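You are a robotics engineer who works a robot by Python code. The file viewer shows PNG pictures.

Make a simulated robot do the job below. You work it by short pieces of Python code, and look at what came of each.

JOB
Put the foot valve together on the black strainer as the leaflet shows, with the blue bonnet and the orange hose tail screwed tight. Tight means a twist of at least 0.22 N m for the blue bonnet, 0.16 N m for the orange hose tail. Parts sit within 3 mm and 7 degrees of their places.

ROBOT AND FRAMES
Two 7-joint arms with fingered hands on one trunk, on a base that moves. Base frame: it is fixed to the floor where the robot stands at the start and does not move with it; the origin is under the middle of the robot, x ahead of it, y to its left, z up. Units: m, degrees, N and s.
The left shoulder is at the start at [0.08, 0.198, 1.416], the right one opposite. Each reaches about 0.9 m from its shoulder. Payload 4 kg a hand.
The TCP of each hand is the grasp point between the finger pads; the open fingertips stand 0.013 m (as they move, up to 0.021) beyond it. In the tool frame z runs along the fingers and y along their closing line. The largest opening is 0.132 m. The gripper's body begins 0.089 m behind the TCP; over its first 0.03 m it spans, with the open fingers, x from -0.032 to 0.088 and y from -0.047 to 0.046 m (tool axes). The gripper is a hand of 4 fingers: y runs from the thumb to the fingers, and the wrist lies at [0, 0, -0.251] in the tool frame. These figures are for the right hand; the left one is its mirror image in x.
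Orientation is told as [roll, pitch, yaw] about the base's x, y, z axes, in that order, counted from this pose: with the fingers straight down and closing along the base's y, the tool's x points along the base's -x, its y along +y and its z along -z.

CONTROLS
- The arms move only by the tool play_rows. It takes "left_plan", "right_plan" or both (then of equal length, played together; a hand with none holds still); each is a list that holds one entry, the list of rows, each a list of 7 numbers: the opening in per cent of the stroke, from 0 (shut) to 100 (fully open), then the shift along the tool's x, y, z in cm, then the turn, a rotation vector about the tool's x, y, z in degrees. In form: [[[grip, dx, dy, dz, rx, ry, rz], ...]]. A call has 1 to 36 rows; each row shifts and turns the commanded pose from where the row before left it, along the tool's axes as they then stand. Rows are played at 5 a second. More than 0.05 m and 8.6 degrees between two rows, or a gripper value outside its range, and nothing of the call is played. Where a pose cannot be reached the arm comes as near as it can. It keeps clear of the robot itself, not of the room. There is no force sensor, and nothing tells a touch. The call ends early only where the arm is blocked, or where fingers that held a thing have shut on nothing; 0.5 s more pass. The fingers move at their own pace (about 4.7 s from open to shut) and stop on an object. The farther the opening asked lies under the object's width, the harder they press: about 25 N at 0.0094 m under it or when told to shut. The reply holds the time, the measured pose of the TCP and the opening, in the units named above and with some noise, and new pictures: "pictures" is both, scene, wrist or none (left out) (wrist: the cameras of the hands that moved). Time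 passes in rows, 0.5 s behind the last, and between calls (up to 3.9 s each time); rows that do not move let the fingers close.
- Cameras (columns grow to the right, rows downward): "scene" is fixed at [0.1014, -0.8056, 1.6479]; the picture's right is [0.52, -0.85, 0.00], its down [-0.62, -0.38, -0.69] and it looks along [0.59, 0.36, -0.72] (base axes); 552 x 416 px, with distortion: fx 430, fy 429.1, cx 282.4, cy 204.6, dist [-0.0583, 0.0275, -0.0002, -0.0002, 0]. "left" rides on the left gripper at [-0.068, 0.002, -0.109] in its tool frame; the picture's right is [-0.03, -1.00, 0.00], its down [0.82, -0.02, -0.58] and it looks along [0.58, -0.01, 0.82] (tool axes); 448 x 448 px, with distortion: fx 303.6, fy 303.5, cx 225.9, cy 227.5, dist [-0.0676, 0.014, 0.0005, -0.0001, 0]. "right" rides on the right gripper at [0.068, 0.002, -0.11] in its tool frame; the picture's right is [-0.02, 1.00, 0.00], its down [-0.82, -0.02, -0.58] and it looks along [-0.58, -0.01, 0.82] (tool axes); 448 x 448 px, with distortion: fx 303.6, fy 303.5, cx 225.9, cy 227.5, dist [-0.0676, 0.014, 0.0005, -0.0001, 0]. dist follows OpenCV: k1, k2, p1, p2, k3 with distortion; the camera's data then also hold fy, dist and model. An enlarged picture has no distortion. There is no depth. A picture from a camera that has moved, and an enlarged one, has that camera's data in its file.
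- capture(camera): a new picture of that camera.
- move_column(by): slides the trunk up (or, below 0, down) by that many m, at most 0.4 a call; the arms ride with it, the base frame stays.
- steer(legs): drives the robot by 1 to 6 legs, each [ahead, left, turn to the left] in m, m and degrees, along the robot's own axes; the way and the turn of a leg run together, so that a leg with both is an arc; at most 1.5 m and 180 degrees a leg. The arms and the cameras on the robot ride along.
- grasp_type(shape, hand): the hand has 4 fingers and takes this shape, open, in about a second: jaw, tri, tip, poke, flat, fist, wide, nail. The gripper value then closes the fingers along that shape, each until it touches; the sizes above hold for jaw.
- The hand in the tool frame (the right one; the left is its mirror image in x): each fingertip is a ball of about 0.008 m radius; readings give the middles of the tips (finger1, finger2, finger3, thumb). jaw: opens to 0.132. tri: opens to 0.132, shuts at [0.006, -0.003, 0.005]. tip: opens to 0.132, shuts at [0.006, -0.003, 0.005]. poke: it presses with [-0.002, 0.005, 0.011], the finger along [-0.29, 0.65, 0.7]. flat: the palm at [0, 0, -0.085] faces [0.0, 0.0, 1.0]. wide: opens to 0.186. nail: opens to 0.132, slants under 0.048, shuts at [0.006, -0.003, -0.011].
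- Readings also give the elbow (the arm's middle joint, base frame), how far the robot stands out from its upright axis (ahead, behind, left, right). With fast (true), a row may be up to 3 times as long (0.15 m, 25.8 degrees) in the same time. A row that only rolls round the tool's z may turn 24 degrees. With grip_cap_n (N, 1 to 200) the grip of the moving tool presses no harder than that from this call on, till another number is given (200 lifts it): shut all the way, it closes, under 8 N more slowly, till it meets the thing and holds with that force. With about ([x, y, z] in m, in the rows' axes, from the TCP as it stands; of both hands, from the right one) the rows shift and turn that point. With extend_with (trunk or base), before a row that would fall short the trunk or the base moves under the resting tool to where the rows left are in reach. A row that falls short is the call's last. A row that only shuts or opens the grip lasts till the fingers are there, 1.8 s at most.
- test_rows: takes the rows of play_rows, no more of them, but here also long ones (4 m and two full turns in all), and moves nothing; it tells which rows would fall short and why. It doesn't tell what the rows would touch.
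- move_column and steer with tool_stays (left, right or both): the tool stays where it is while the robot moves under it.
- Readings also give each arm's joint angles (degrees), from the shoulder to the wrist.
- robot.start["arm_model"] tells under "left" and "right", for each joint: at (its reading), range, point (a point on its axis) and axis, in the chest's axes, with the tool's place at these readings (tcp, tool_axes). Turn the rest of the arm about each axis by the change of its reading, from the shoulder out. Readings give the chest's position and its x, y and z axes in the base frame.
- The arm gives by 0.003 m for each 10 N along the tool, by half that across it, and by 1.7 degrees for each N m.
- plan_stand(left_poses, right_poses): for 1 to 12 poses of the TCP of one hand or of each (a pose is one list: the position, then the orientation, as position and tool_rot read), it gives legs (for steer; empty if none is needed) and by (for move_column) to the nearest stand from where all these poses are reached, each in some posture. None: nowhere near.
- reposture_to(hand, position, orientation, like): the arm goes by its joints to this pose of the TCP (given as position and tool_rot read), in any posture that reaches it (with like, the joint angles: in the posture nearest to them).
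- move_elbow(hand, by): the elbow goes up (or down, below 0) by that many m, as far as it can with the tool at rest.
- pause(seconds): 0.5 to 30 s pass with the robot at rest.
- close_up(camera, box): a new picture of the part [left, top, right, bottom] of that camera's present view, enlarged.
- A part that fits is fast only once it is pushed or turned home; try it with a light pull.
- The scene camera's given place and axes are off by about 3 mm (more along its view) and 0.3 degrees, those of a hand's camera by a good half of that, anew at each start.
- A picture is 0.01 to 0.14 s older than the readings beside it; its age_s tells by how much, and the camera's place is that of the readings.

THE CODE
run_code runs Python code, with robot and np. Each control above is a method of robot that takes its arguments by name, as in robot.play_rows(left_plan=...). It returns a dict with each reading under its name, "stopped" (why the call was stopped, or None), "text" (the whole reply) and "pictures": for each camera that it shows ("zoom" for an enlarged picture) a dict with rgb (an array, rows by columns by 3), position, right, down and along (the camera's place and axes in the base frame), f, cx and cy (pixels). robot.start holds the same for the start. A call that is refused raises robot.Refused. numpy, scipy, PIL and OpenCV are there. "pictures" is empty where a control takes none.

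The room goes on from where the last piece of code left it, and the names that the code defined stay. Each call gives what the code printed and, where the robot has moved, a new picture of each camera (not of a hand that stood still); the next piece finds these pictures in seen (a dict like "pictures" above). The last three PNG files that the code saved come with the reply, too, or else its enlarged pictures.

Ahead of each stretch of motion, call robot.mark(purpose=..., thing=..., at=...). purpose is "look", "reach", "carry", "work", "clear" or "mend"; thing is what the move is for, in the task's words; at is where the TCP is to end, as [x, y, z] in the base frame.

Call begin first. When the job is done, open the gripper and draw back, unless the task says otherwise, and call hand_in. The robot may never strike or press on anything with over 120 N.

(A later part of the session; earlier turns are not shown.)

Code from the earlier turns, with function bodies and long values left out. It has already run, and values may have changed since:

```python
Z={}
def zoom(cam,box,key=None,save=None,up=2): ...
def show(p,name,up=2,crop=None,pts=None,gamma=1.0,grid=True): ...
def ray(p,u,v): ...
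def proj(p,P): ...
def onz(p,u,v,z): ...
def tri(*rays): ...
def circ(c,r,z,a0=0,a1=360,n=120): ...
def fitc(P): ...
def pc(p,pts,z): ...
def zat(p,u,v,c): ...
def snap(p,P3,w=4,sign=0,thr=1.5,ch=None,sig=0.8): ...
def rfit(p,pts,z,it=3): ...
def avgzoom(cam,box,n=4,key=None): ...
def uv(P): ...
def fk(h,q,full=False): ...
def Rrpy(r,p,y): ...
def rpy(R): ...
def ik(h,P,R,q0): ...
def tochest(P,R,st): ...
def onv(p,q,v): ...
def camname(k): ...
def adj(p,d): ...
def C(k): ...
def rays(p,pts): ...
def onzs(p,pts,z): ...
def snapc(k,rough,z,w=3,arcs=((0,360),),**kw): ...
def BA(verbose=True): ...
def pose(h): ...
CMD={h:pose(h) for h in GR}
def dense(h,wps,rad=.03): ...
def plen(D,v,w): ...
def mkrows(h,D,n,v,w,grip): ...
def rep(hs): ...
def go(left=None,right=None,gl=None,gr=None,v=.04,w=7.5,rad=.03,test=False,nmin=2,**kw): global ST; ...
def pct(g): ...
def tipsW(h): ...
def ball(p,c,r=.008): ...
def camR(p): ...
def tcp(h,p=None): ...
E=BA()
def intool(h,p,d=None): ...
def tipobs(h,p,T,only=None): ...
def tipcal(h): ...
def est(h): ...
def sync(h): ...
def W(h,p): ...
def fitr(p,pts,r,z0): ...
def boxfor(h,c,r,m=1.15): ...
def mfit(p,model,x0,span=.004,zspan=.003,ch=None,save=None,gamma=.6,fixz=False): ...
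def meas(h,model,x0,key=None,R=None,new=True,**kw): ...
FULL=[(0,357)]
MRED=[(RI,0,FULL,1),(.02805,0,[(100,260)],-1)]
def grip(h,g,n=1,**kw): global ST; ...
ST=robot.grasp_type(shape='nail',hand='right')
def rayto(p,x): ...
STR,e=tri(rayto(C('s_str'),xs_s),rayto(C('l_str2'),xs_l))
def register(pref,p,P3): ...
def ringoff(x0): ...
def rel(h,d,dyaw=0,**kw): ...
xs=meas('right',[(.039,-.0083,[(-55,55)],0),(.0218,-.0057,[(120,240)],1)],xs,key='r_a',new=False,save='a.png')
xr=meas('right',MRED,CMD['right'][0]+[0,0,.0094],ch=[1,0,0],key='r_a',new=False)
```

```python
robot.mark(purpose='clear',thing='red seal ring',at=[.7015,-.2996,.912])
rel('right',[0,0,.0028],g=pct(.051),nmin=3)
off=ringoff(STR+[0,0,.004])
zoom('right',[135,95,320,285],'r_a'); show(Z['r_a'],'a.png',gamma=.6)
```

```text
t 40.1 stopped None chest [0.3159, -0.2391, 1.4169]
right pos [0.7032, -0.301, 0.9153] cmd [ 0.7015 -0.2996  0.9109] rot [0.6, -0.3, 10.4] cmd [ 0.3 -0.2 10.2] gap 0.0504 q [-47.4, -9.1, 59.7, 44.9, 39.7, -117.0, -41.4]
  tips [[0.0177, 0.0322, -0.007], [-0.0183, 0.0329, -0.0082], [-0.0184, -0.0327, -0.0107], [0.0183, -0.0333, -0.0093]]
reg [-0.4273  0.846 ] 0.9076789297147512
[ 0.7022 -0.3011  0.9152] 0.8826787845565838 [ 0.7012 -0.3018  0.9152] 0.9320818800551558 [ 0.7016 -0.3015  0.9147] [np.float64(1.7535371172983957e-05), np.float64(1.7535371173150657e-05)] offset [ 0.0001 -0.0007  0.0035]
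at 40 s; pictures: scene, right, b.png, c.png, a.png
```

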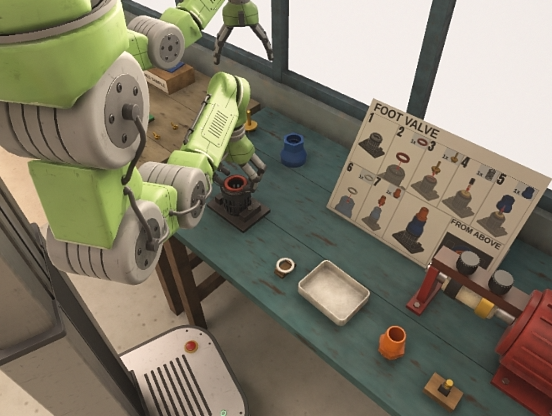

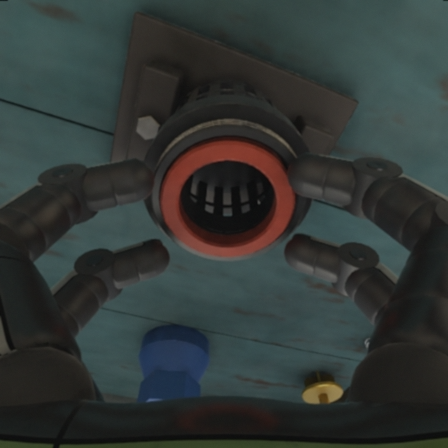

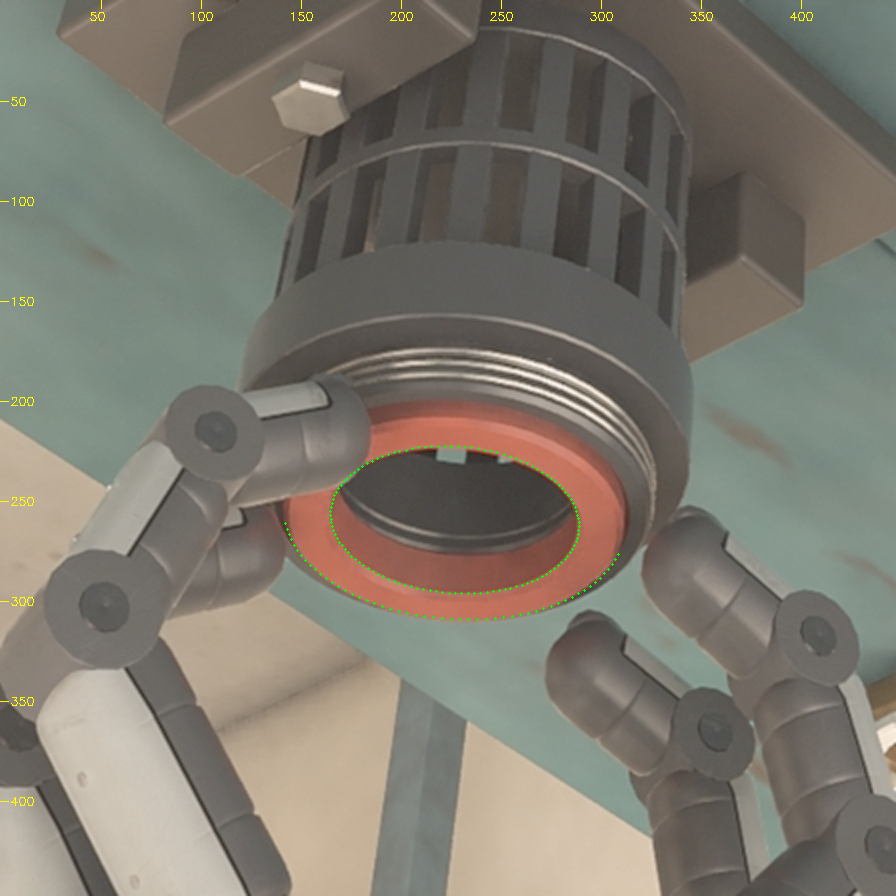

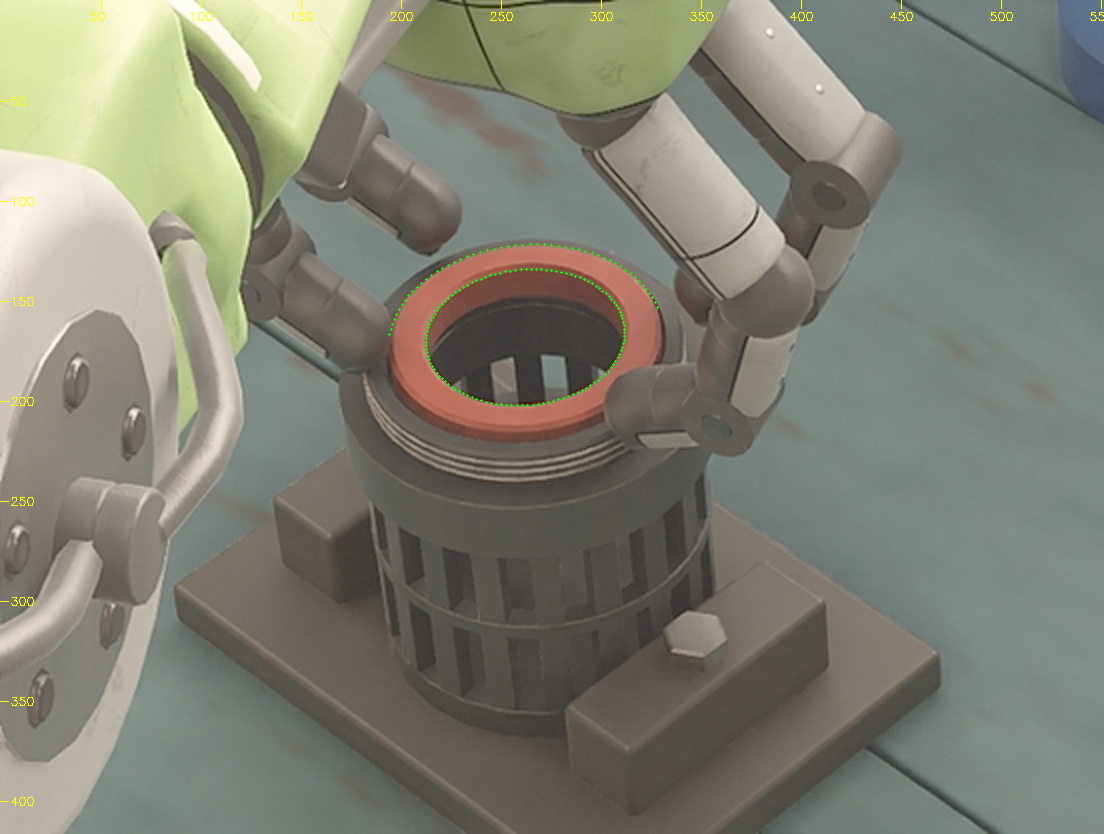

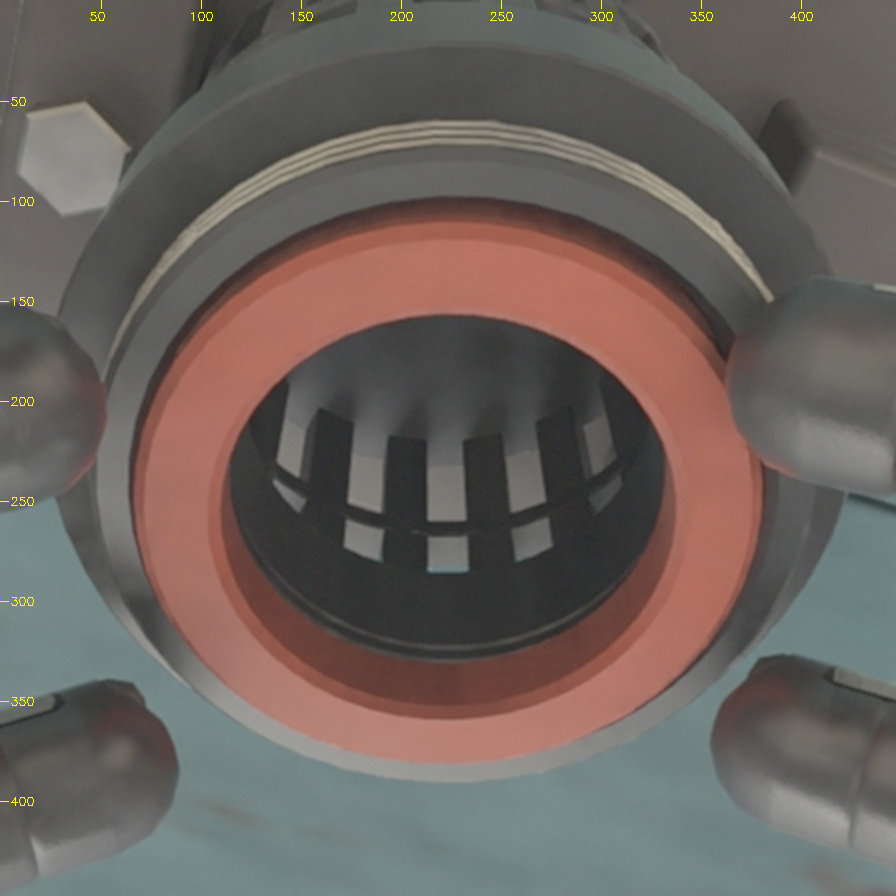

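```python
sync('right'); sync('left')
POP=np.array([.9995,-.1325,.8434]); TAIL=E['otop'][:3].copy()
def pinchTCP(c,yaw): return (np.r_[c[:2],0]-Rrpy(0,0,yaw)@np.array([-.018,0,0]))[:2]
g=pinchTCP(POP,40)
robot.mark(purpose='reach',thing='brass poppet',at=[float(g[0]),float(g[1]),.887])
args=dict(left=[[*g,.97,40],[*g,.915,40]],right=[[.70,-.305,.965,10],[*TAIL[:2],.965,46]],gl=pct(.032),v=.036,rad=.04)
go(**args,test=True)
```

```text
18 every row is in reach
left fingertips at the last pose, as now bent (base frame): [[0.952, -0.075, 0.91], [0.924, -0.099, 0.91], [1.02, -0.212, 0.91], [1.047, -0.189, 0.91]]
right fingertips at the last pose, as now bent (base frame): [[0.505, -0.778, 0.972], [0.529, -0.752, 0.973], [0.576, -0.797, 0.974], [0.552, -0.824, 0.973]]
at 40 s; pictures: scene
```

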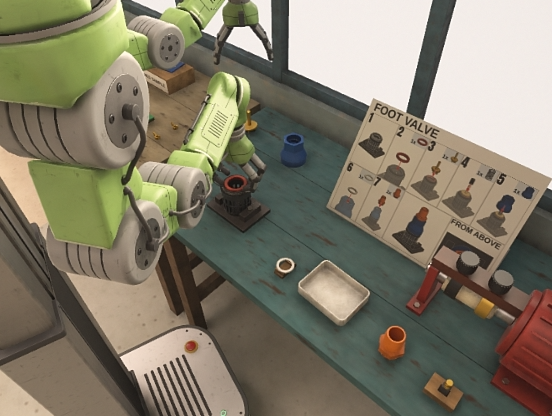

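```python
go(**args)
print(est('left')[0],rpy(est('left')[1]))
MDISC=[(.0245,0,[(0,150),(210,357)],-1)]
xp=meas('left',MDISC,POP,R=.05,ch=[1,0,0],save='a.png')
zoom('scene',[192,155,284,224],'s_ring'); b,s2=mfit(C('s_ring'),MRED,STR+[0,0,.0035],fixz=True,ch=[1,-.5,-.3]); print(b-STR,s2); show(Z['s_ring'],'b.png',up=4,crop=(150,95,380,300),gamma=.7)
```

```text
t 44.9 stopped None chest [0.316, -0.2391, 1.4172]
left pos [0.9859, -0.1438, 0.9148] cmd [ 0.9857 -0.1441  0.915 ] rot [0.1, 0.1, 40.3] cmd [ 0.  0. 40.] gap 0.032 q [22.9, 21.8, 20.7, 55.3, 138.7, 120.8, -86.4]
  tips [[-0.0177, 0.0241, 0.0045], [0.0171, 0.0245, 0.0043], [0.0186, -0.0241, 0.0051], [-0.0185, -0.0236, 0.0047]]
right pos [0.5429, -0.7892, 0.962] cmd [ 0.5421 -0.7885  0.965 ] rot [0.0, 0.0, 46.1] cmd [ 0.  0. 46.] gap 0.0508 q [26.0, -8.6, 52.2, 64.4, 52.5, -138.0, -137.3]
  tips [[0.0186, 0.0339, -0.0085], [-0.0178, 0.0339, -0.0091], [-0.0184, -0.0336, -0.0084], [0.0183, -0.0333, -0.0093]]
[ 0.9858 -0.1436  0.9149] [ 0.081  0.07  40.288]
l_t [ 1.001  -0.1305  0.8505] in tool [-0.0204  0.0006  0.0645] score 0.96
[-0.0002 -0.0007  0.0035] 0.9659434558580796
at 45 s; pictures: scene, right, left, a.png, b.png
```

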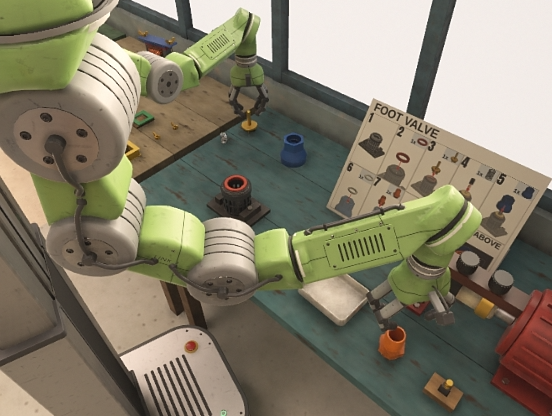

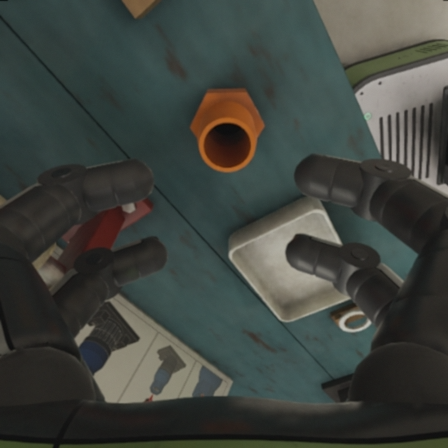

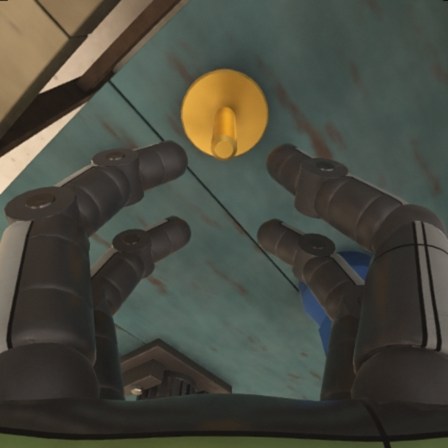

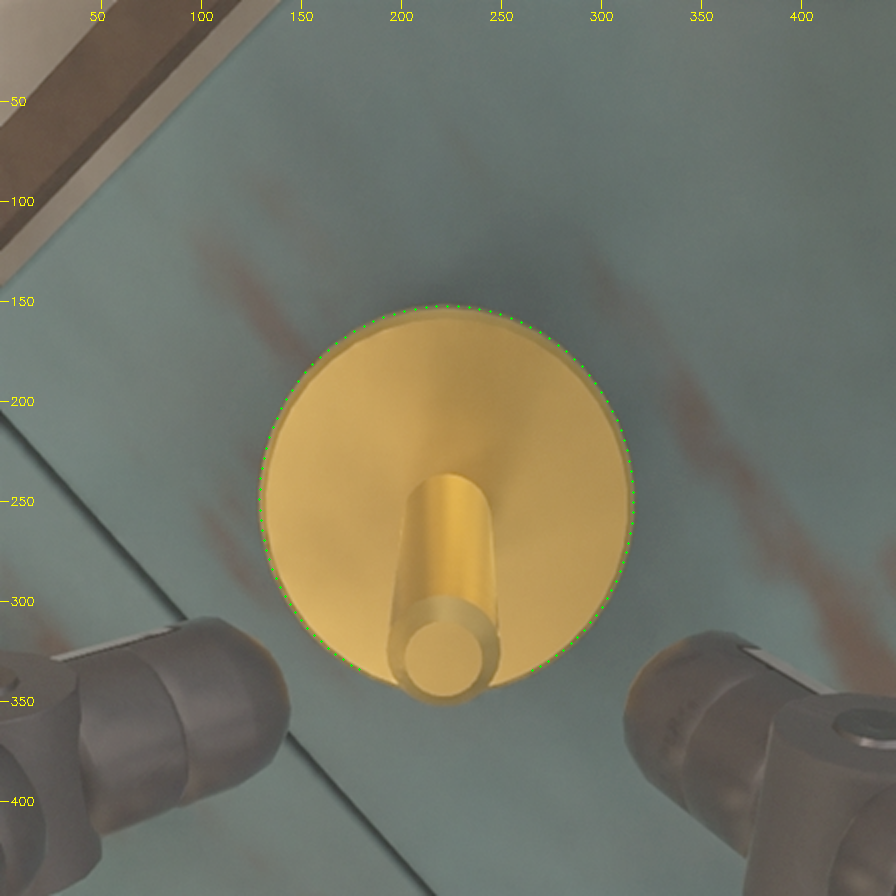

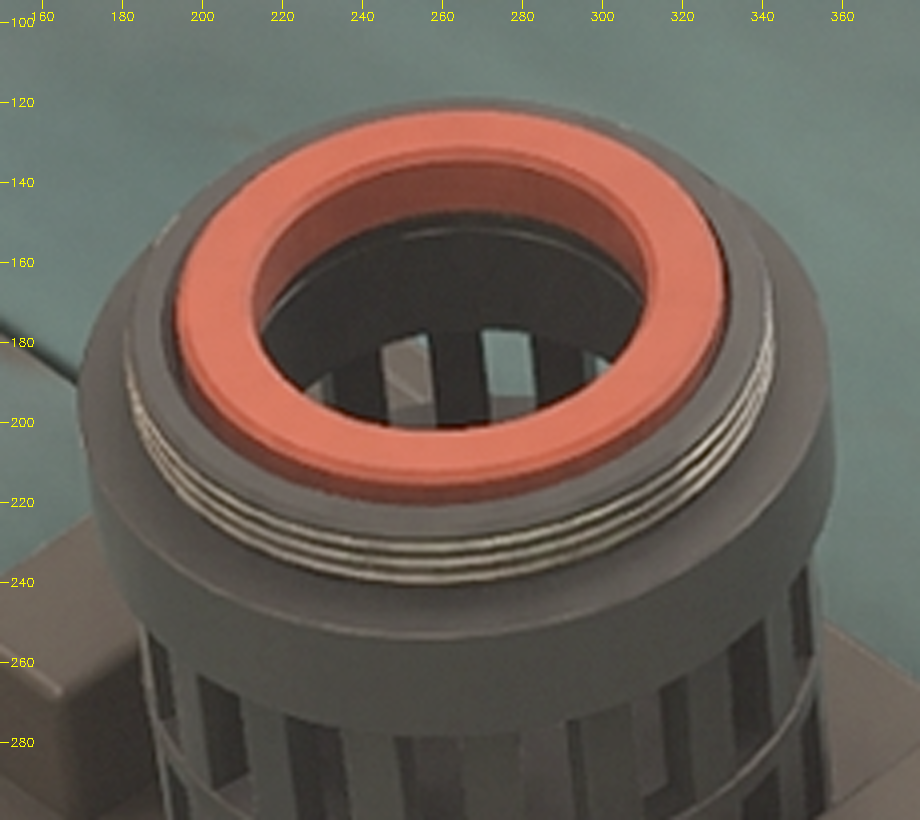

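```python
print(pc(C('l_pop'),[(85,225),(360,225),(222,75.5),(222,370.5)],.8426), pc(C('l_pop'),[(200.5,301),(250.5,301),(225,275.5),(225,328)],.8943),pc(C('l_pop'),[(188.5,298),(262,298),(225,260),(225,337)],.8923))
MDISC=[(.0245,0,[(0,150),(210,357)],-1),(.0254,-.0008,[(60,150),(210,300)],-1)]
xp=meas('left',MDISC,POP,R=.035,ch=[1,0,0],save='a.png')
MST=[(.0039,0,FULL,0)]
xt=meas('left',MST,xp+[0,0,.0509],new=False,fixz=True,span=.001,save='b.png')
```

```text
(array([ 0.9991, -0.1328]), np.float64(0.02543067156139668)) (array([ 0.9989, -0.1329]), np.float64(0.004028701370836347)) (array([ 0.9989, -0.1329]), np.float64(0.00594559156256618))
l_t [ 1.0007 -0.1308  0.8482] in tool [-0.02    0.0006  0.0668] score 0.77
l_t [ 1.     -0.1312  0.8991] in tool [-0.0193  0.0007  0.0159] score 0.72
at 45 s; pictures: a.png, b.png
```

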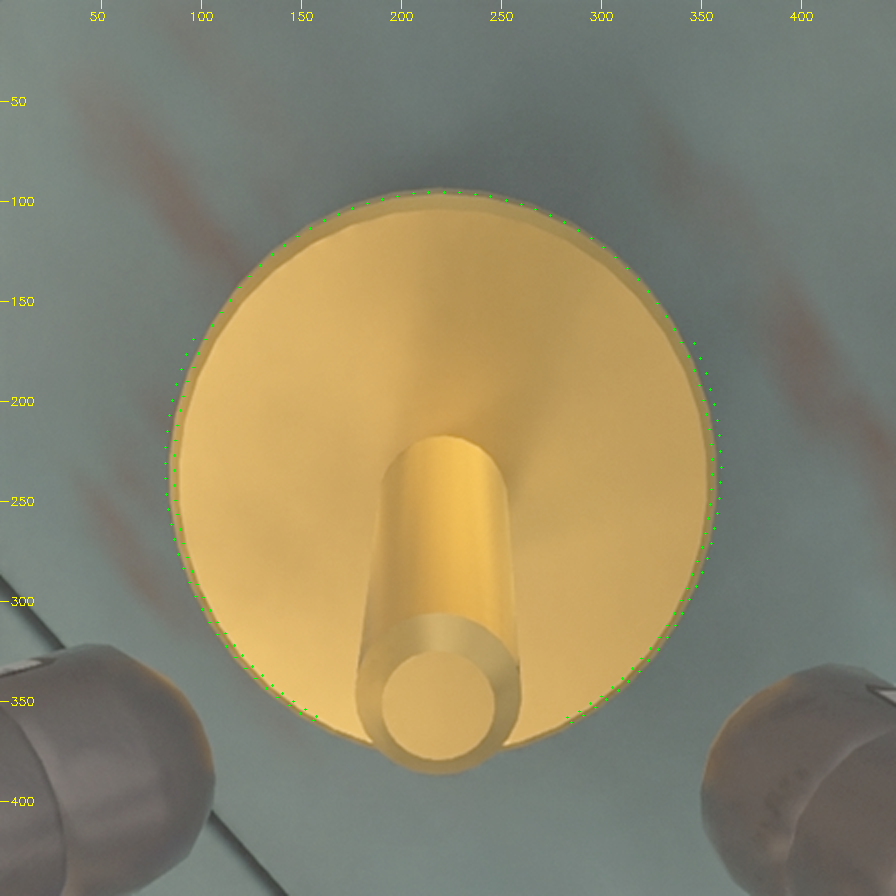

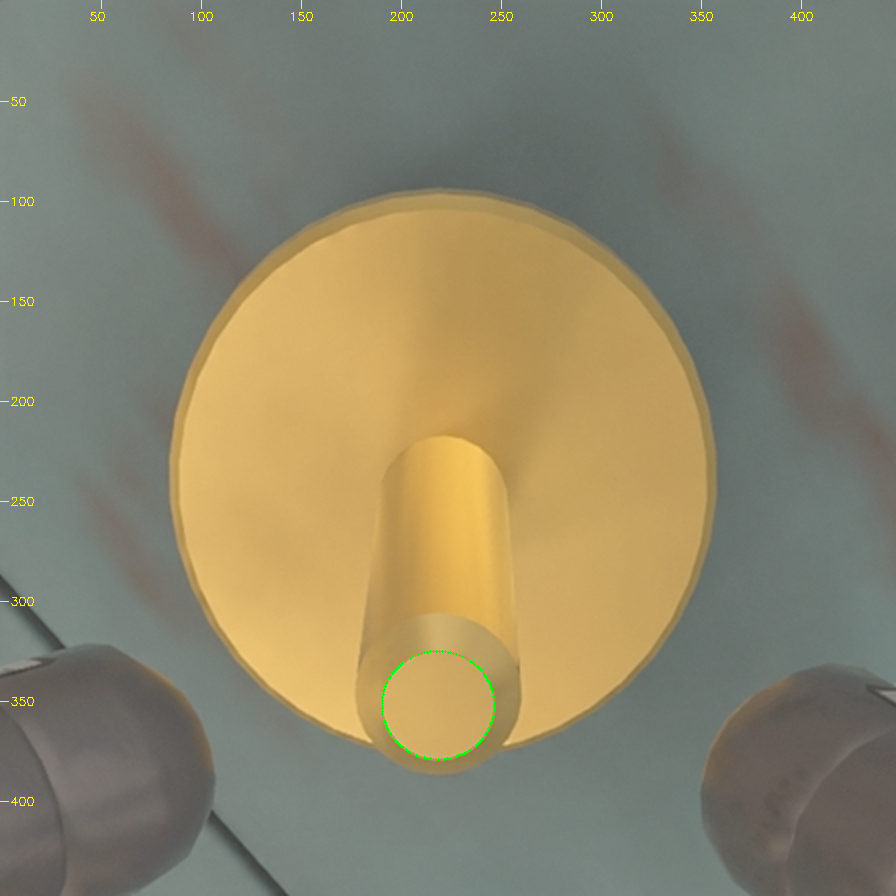

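```python
MDISC=[(.0254,-.0008,[(40,150),(210,320)],-1)]
MST=[(.004,0,FULL,-1)]
xp=meas('left',MDISC,POP,new=False,ch=[1,0,0],zspan=.001)
xt=meas('left',MST,xp+[0,0,.0509],new=False,fixz=True,span=.001)
assert abs(xp[2]-.8434)<.003
g=pinchTCP((xp+xt)/2,40)
go(left=[[*g,xp[2]+.042,40]],gl=pct(.02),v=.012)
xp=meas('left',MDISC,xp,ch=[1,0,0],zspan=.001,R=.042,save='a.png')
xt=meas('left',MST,xp+[0,0,.0509],new=False,fixz=True,span=.002,save='b.png')
```

```text
l_t [ 0.9997 -0.1316  0.8458] in tool [-0.0187  0.0006  0.0692] score 0.94
l_t [ 0.9993 -0.1318  0.8967] in tool [-0.0183  0.0007  0.0183] score 0.69
t 46.1 stopped None chest [0.3161, -0.2391, 1.4172]
left pos [0.985, -0.1426, 0.8857] cmd [ 0.9857 -0.1433  0.8878] rot [0.1, 0.1, 40.3] cmd [ 0.  0. 40.] gap 0.0182 q [22.9, 23.6, 16.6, 53.0, 142.4, 114.1, -82.6]
  tips [[-0.0183, 0.0175, 0.0058], [0.0178, 0.017, 0.0056], [0.0183, -0.0175, 0.005], [-0.018, -0.0179, 0.0061]]
l_t [ 0.9994 -0.1307  0.8454] in tool [-0.0186  0.0008  0.0423] score 0.60
l_t [ 0.9986 -0.1311  0.8963] in tool [-0.0177  0.001  -0.0086] score 0.61
at 46 s; pictures: scene, left, a.png, b.png
```

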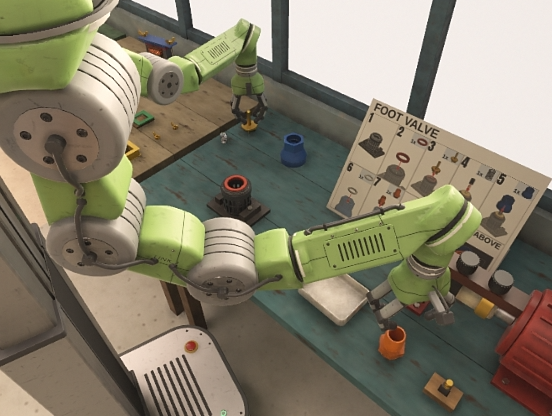

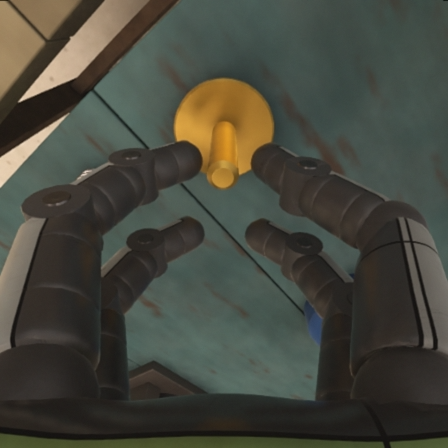

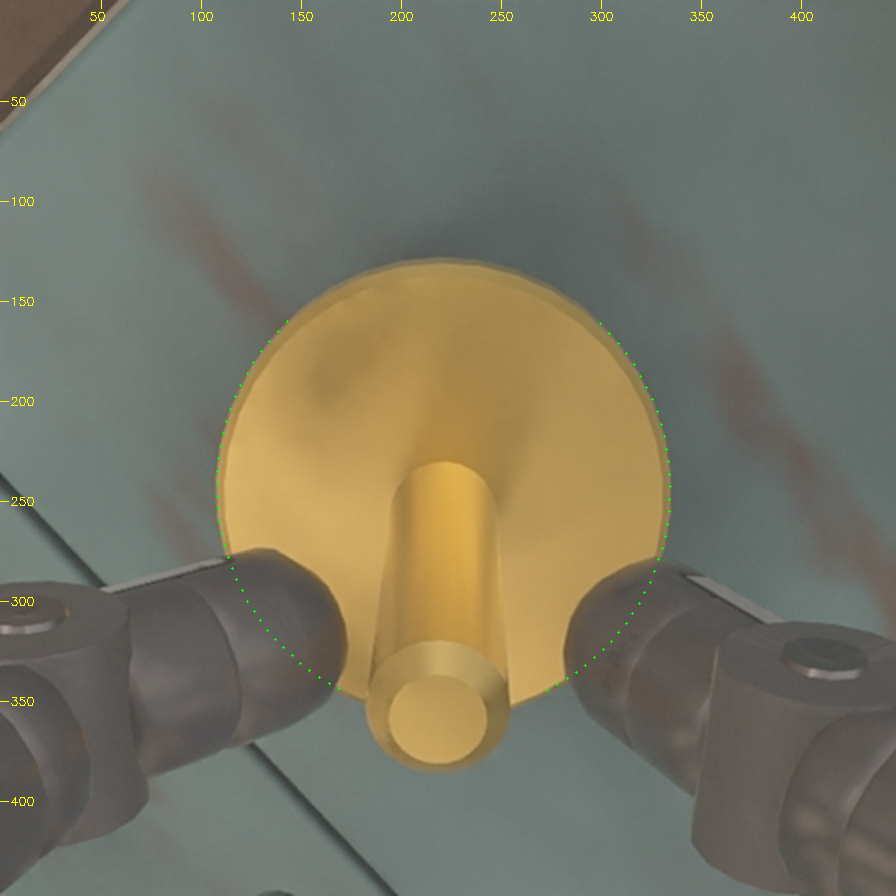

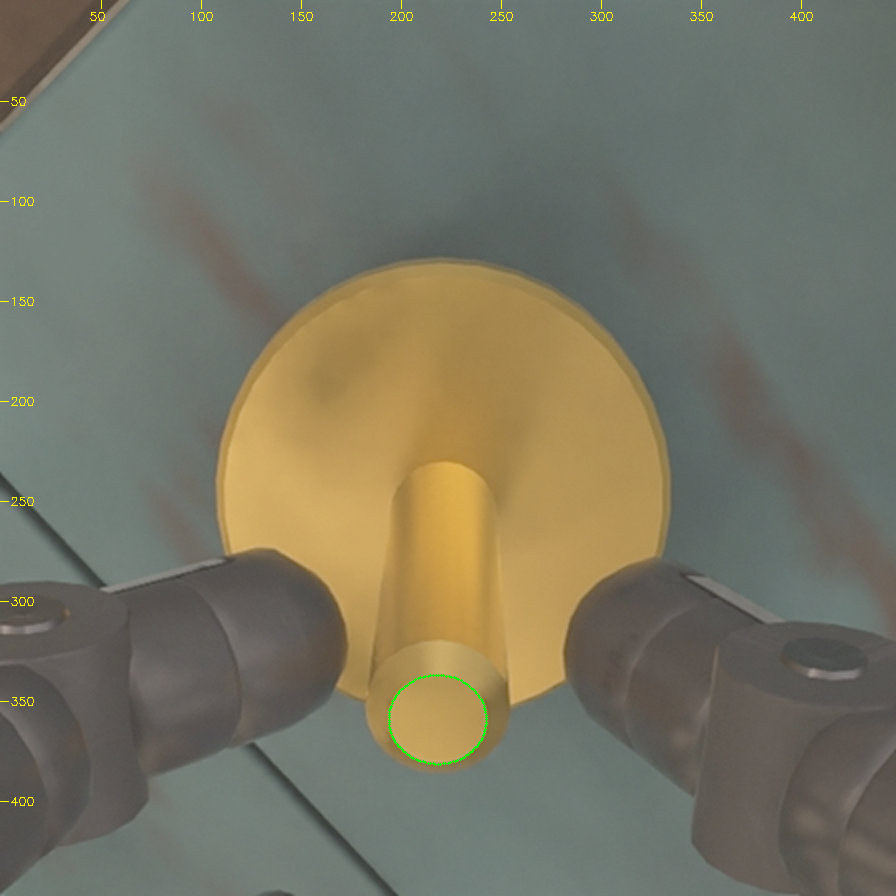

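```python
grip('left',0,2,grip_cap_n=10)
xp=meas('left',MDISC,xp,ch=[1,0,0],zspan=.001,R=.042,save='a.png')
zoom('scene',[203,80,295,149],'s_t'); show(Z['s_t'],'b.png')
```

```text
t 47.9 stopped None chest [0.3162, -0.239, 1.4172]
left pos [0.9849, -0.1425, 0.8856] cmd [ 0.9857 -0.1433  0.8878] rot [0.1, 0.1, 40.3] cmd [ 0.  0. 40.] gap 0.0034 q [22.9, 23.6, 16.6, 53.0, 142.5, 114.1, -82.6]
  tips [[-0.0173, 0.013, 0.0057], [0.018, 0.0059, 0.0041], [0.0181, -0.0044, 0.0039], [-0.0181, -0.0106, 0.0051]]
l_t [ 0.9994 -0.1306  0.8458] in tool [-0.0186  0.0009  0.042 ] score 0.60
at 48 s; pictures: scene, left, a.png, b.png
```

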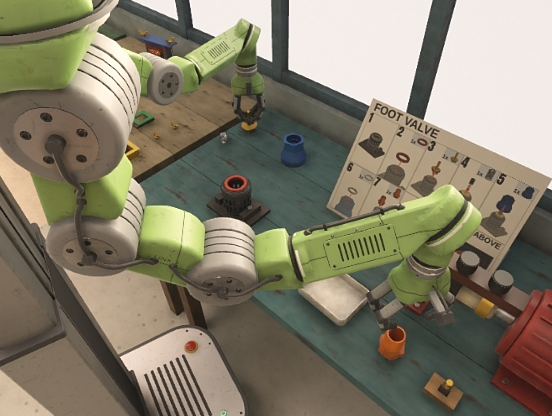

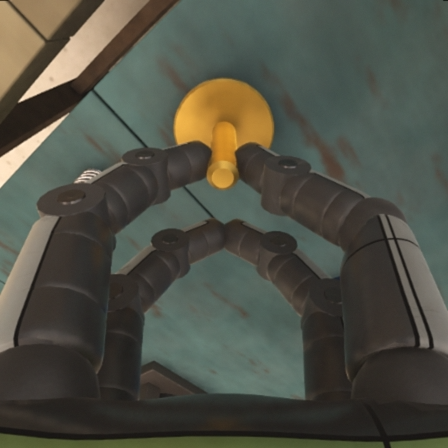

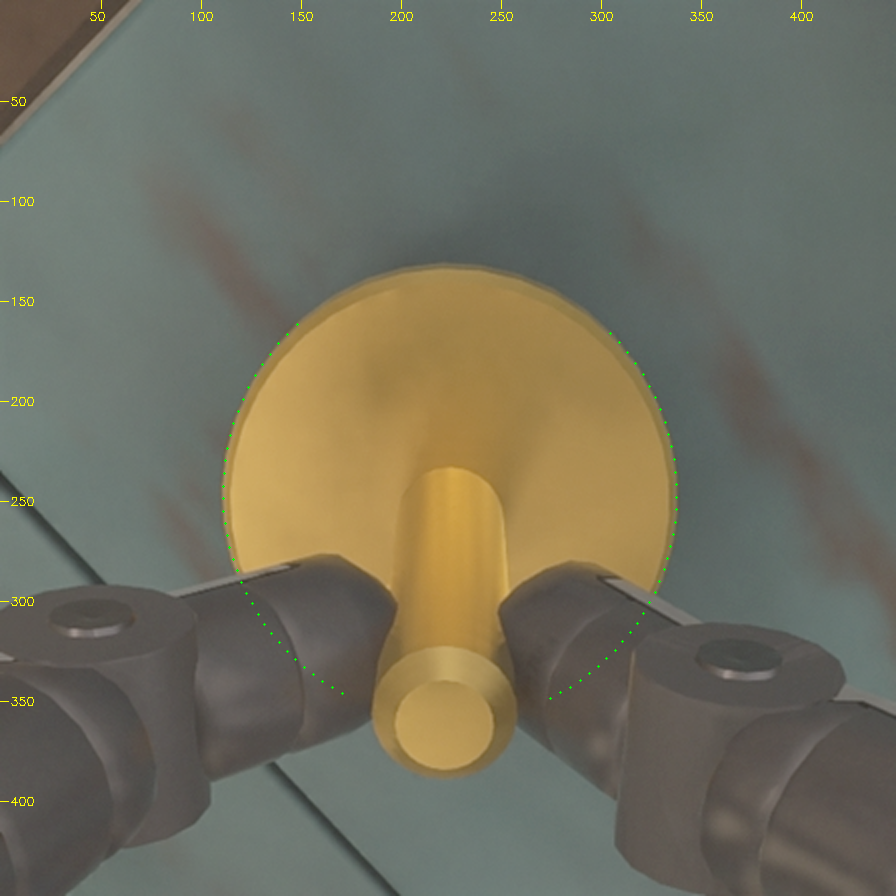

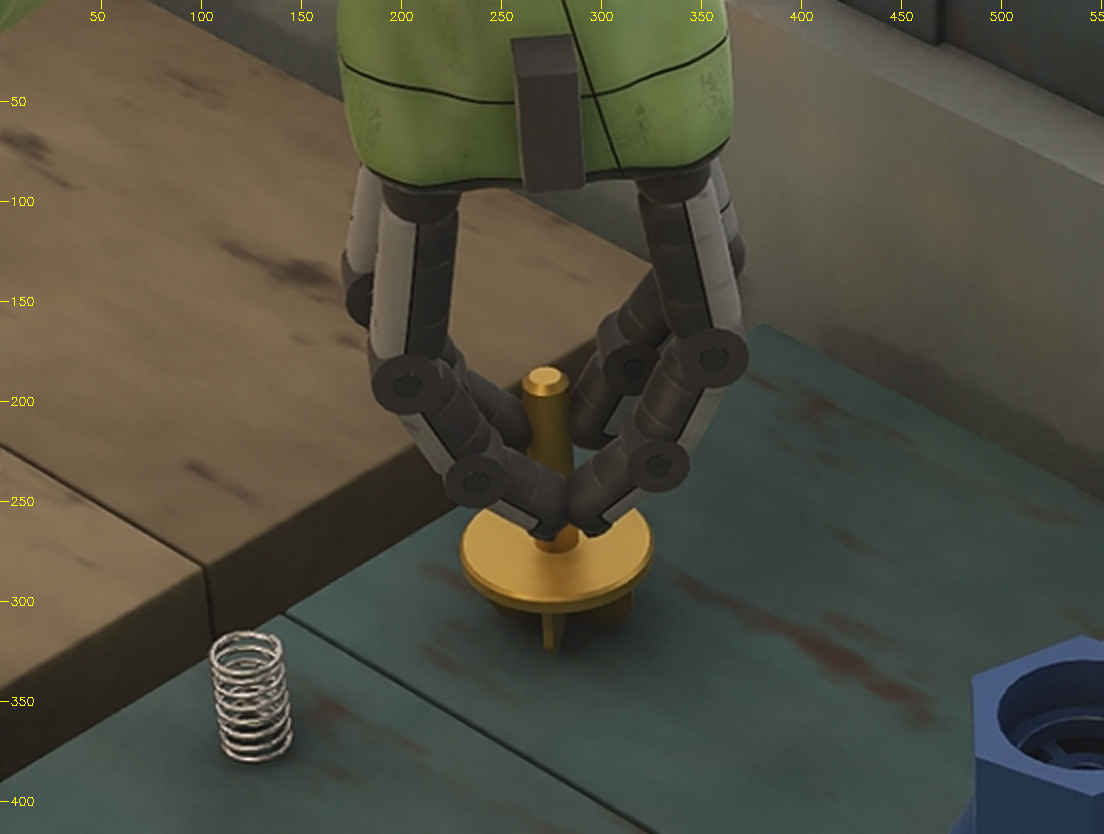

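```python
RC=STR+np.array([0,-.0007,.0035])
g=pinchTCP(RC,40)
robot.mark(purpose='carry',thing='brass poppet',at=[float(g[0]),float(g[1]),.963])
rel('left',[0,0,.022],v=.008)
xp=meas('left',MDISC,xp+[0,0,.022],ch=[1,0,0],zspan=.001,R=.042,save='a.png')
xt=meas('left',MST,xp+[0,0,.0509],new=False,fixz=True,span=.002)
```

```text
t 49.3 stopped None chest [0.3164, -0.239, 1.4172]
left pos [0.9864, -0.1431, 0.9103] cmd [ 0.9857 -0.1433  0.9098] rot [0.0, 0.1, 40.3] cmd [ 0.  0. 40.] gap 0.0034 q [23.0, 22.1, 20.1, 54.9, 139.4, 119.7, -85.7]
  tips [[-0.0173, 0.013, 0.0057], [0.018, 0.0059, 0.0041], [0.0181, -0.0044, 0.0039], [-0.0181, -0.0106, 0.0051]]
l_t [ 0.9993 -0.1309  0.8679] in tool [-0.0184  0.0007  0.0419] score 0.59
l_t [ 0.9987 -0.1309  0.9188] in tool [-0.0179  0.0011 -0.009 ] score 0.61
at 49 s; pictures: scene, left, a.png
```

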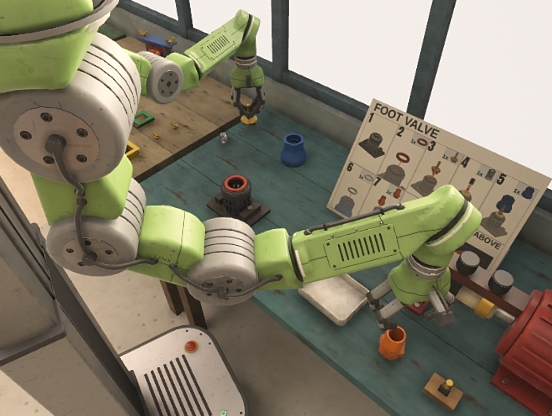

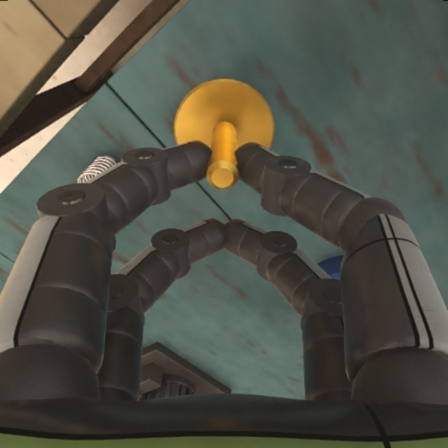

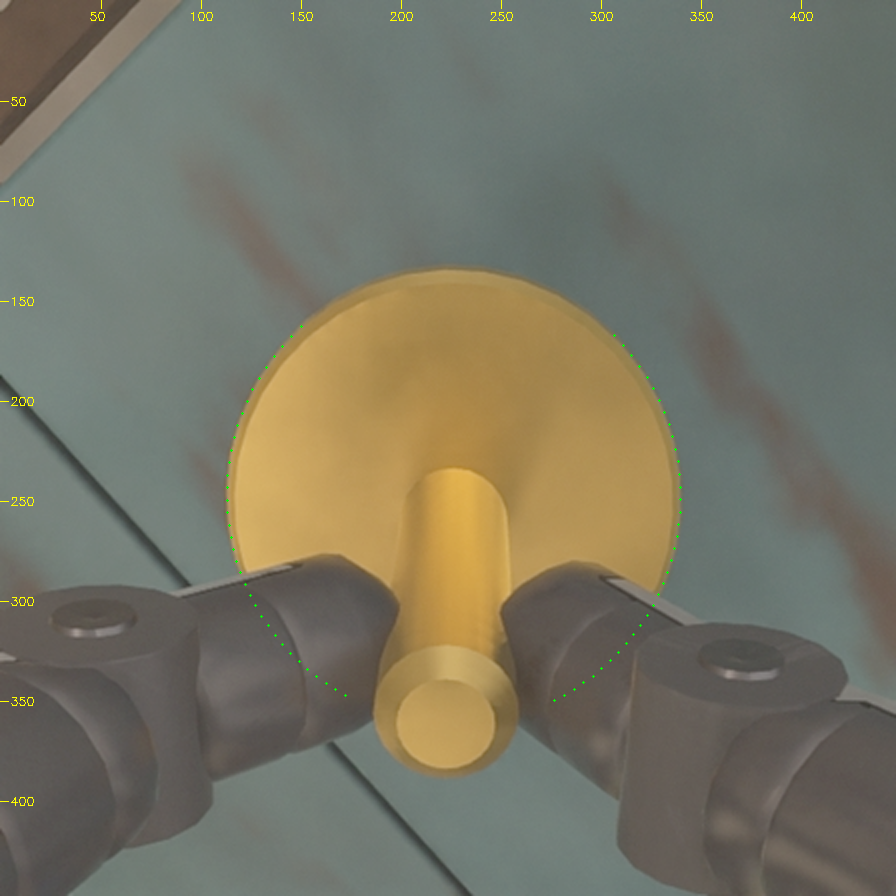

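```python
g=pinchTCP(RC,40)+np.array([.0005,-.0006])
go(left=[[.86,-.215,1.003,40],[*g,1.003,40],[*g,.989,40]],v=.018,rad=.06)
if not ST['stopped']:
    print(est('left')[0],rpy(est('left')[1])); sync('left')
    P,R=CMD['left']
    xp=meas('left',MDISC,P+R@[-.0184,.0007,.042],ch=[1,0,0],zspan=.001,R=.05,save='a.png',key='l_a')
    xt=meas('left',MST,xp+[0,0,.0509],new=False,fixz=True,span=.002,key='l_a')
    zoom('scene',[192,140,284,209],'s_a'); show(Z['s_a'],'b.png',gamma=.7)
```

```text
t 55.0 stopped None chest [0.3148, -0.2409, 1.4212]
left pos [0.6874, -0.3151, 0.9912] cmd [ 0.6882 -0.3137  0.989 ] rot [0.1, 0.1, 40.3] cmd [ 0.  0. 40.] gap 0.0034 q [-17.8, -29.6, 51.6, 95.6, 108.0, 161.7, -76.4]
  tips [[-0.0173, 0.013, 0.0057], [0.018, 0.0059, 0.0041], [0.0181, -0.0044, 0.0039], [-0.0181, -0.0106, 0.0051]]
[ 0.6873 -0.315   0.9907] [ 0.1053  0.1171 40.2781]
l_a [ 0.7007 -0.3025  0.9487] in tool [-0.0184  0.0008  0.042 ] score 0.56
l_a [ 0.7029 -0.3012  0.9996] in tool [-0.0208  0.0004 -0.0089] score 0.31
at 55 s; pictures: scene, left, a.png, b.png
```

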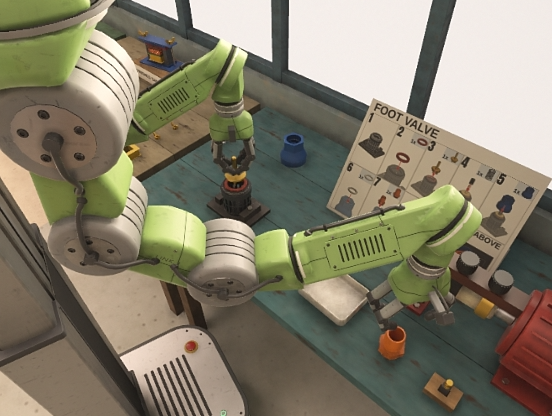

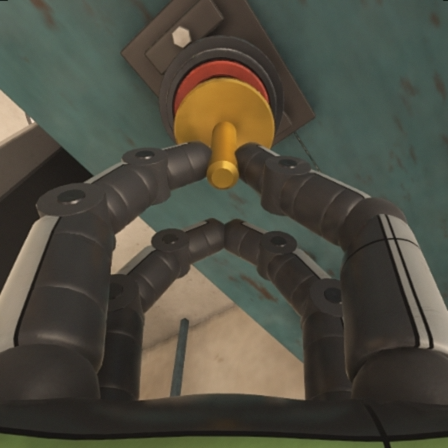

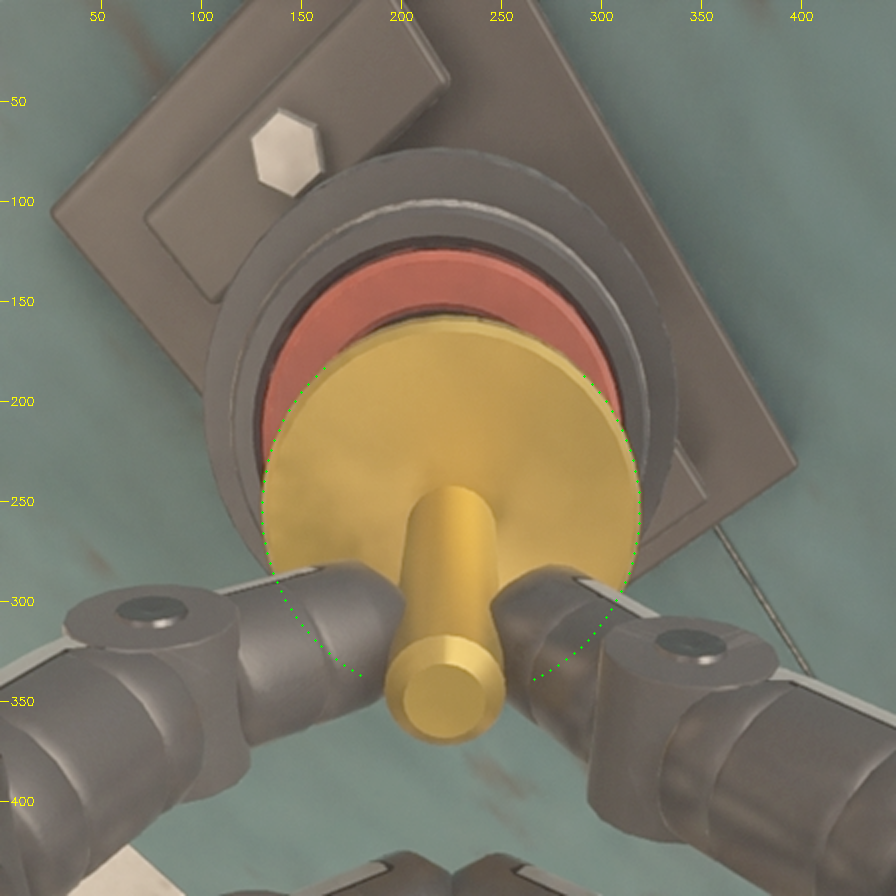

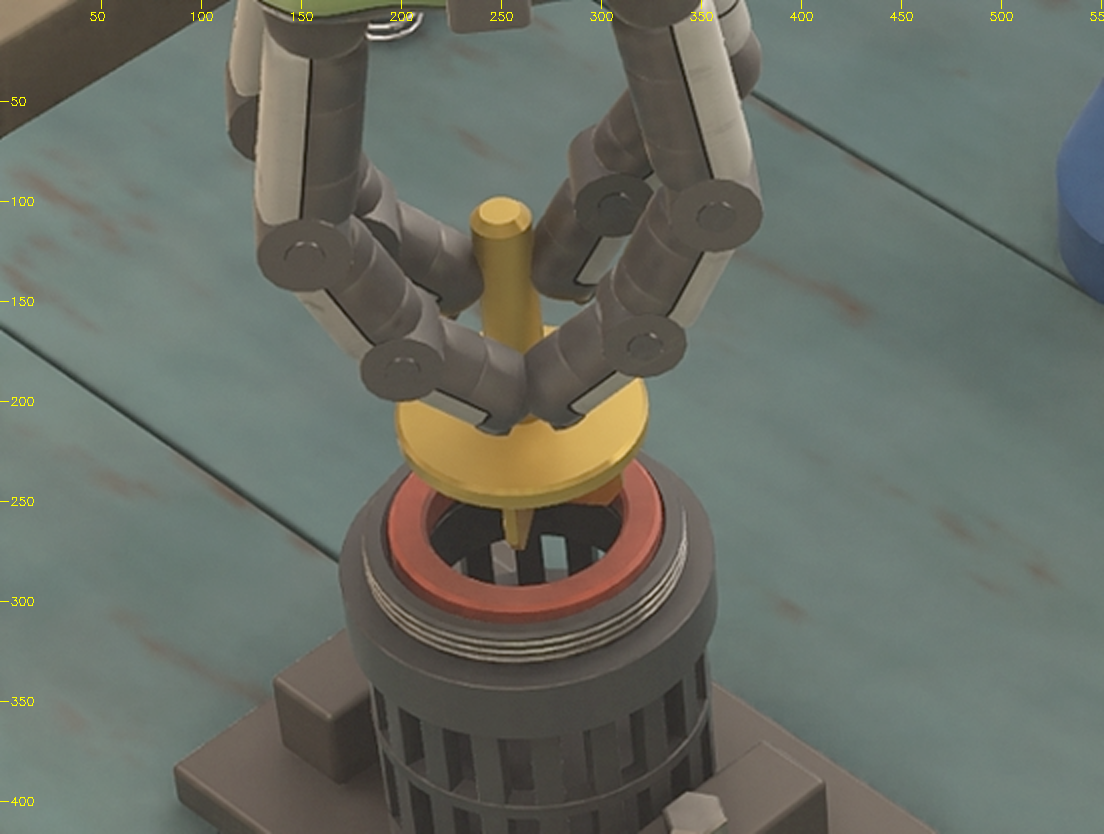

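```python
MSH2=[(.039,-.0083,[(-100,100)],0),(.0286,.0005,[(-90,90)],1)]
def popoff():
    P,R=CMD['left']
    xp=meas('left',MDISC,P+R@[-.0184,.0007,.042],ch=[.5,1,-1],zspan=.001,R=.052,key='l_a')
    xs=meas('left',[(.02805,0,[(-85,85)],-1)],RC,ch=[1,-.8,0],new=False,fixz=True,key='l_a',save='a.png')
    pl=W('left',Z['l_a']); pl['position']=pl['position']+RC-xs
    zoom('scene',[192,140,284,209],'s_a'); ps=C('s_a')
    b,s=mfit(ps,[(.0254,-.0008,[(75,120),(240,285)],-1),(.0254,-.0045,[(-70,70)],-1)],xp,fixz=True,ch=[.5,1,-1],save='b.png')
    X,e=tri(rayto(pl,xp+RC-xs),rayto(ps,b)); print('left only',xp-xs,'scene',b-RC,s,'both',X-RC,e); return X-RC
off=popoff()
```

```text
l_a [ 0.7009 -0.3025  0.9485] in tool [-0.0186  0.0007  0.0422] score 0.62
l_a [ 0.7009 -0.3003  0.9147] in tool [-0.0201  0.0023  0.076 ] score 0.97
left only [-0.     -0.0022  0.0338] scene [-0.0015 -0.0033  0.0338] 0.7223731301864116 both [-0.0004 -0.0024  0.0325] [np.float64(6.407529050034506e-05), np.float64(6.40752905003169e-05)]
at 55 s; pictures: a.png, b.png
```

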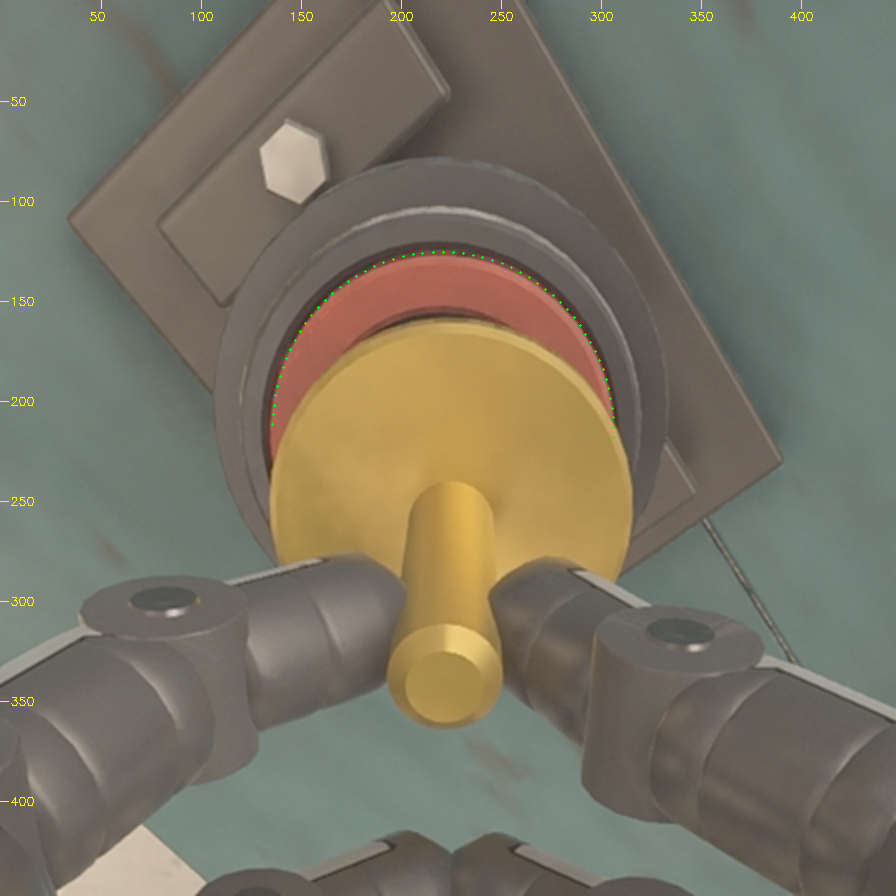

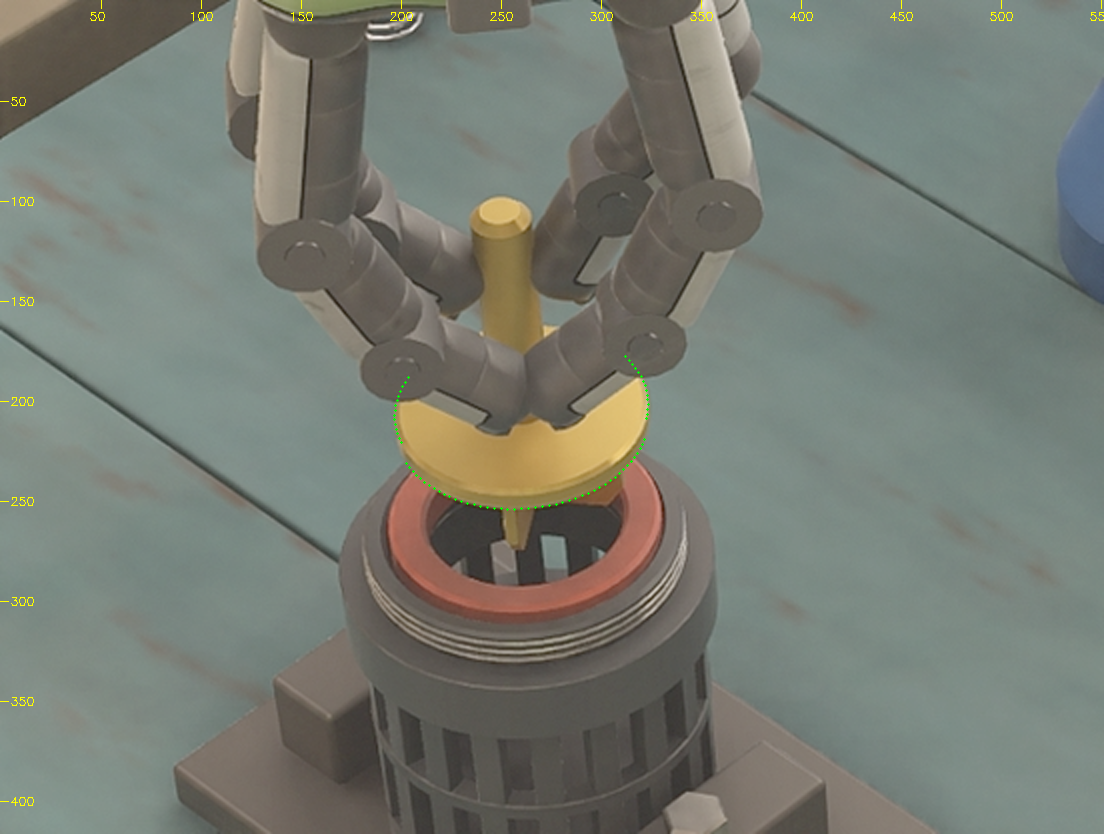

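```python
rel('left',[0,.002,-.007],v=.005)
off=popoff()
```

```text
t 56.4 stopped None chest [0.3153, -0.239, 1.4255]
left pos [0.6884, -0.312, 0.9818] cmd [ 0.6873 -0.313   0.9837] rot [0.1, 0.1, 40.3] cmd [ 0.1  0.1 40.3] gap 0.0034 q [-17.2, -30.5, 50.9, 95.0, 114.0, 155.0, -71.0]
  tips [[-0.0173, 0.013, 0.0057], [0.018, 0.0059, 0.0041], [0.0181, -0.0044, 0.0039], [-0.0181, -0.0106, 0.0051]]
l_a [ 0.7008 -0.3005  0.9412] in tool [-0.0185  0.0007  0.0425] score 0.62
l_a [ 0.7001 -0.3019  0.9147] in tool [-0.0171  0.0001  0.069 ] score 0.94
left only [0.0007 0.0013 0.0265] scene [-0.0014  0.0002  0.0265] 0.7672263134608835 both [0.0002 0.0012 0.0248] [np.float64(0.0002220862747918417), np.float64(0.00022208627479170404)]
at 56 s; pictures: scene, left, a.png, b.png
```

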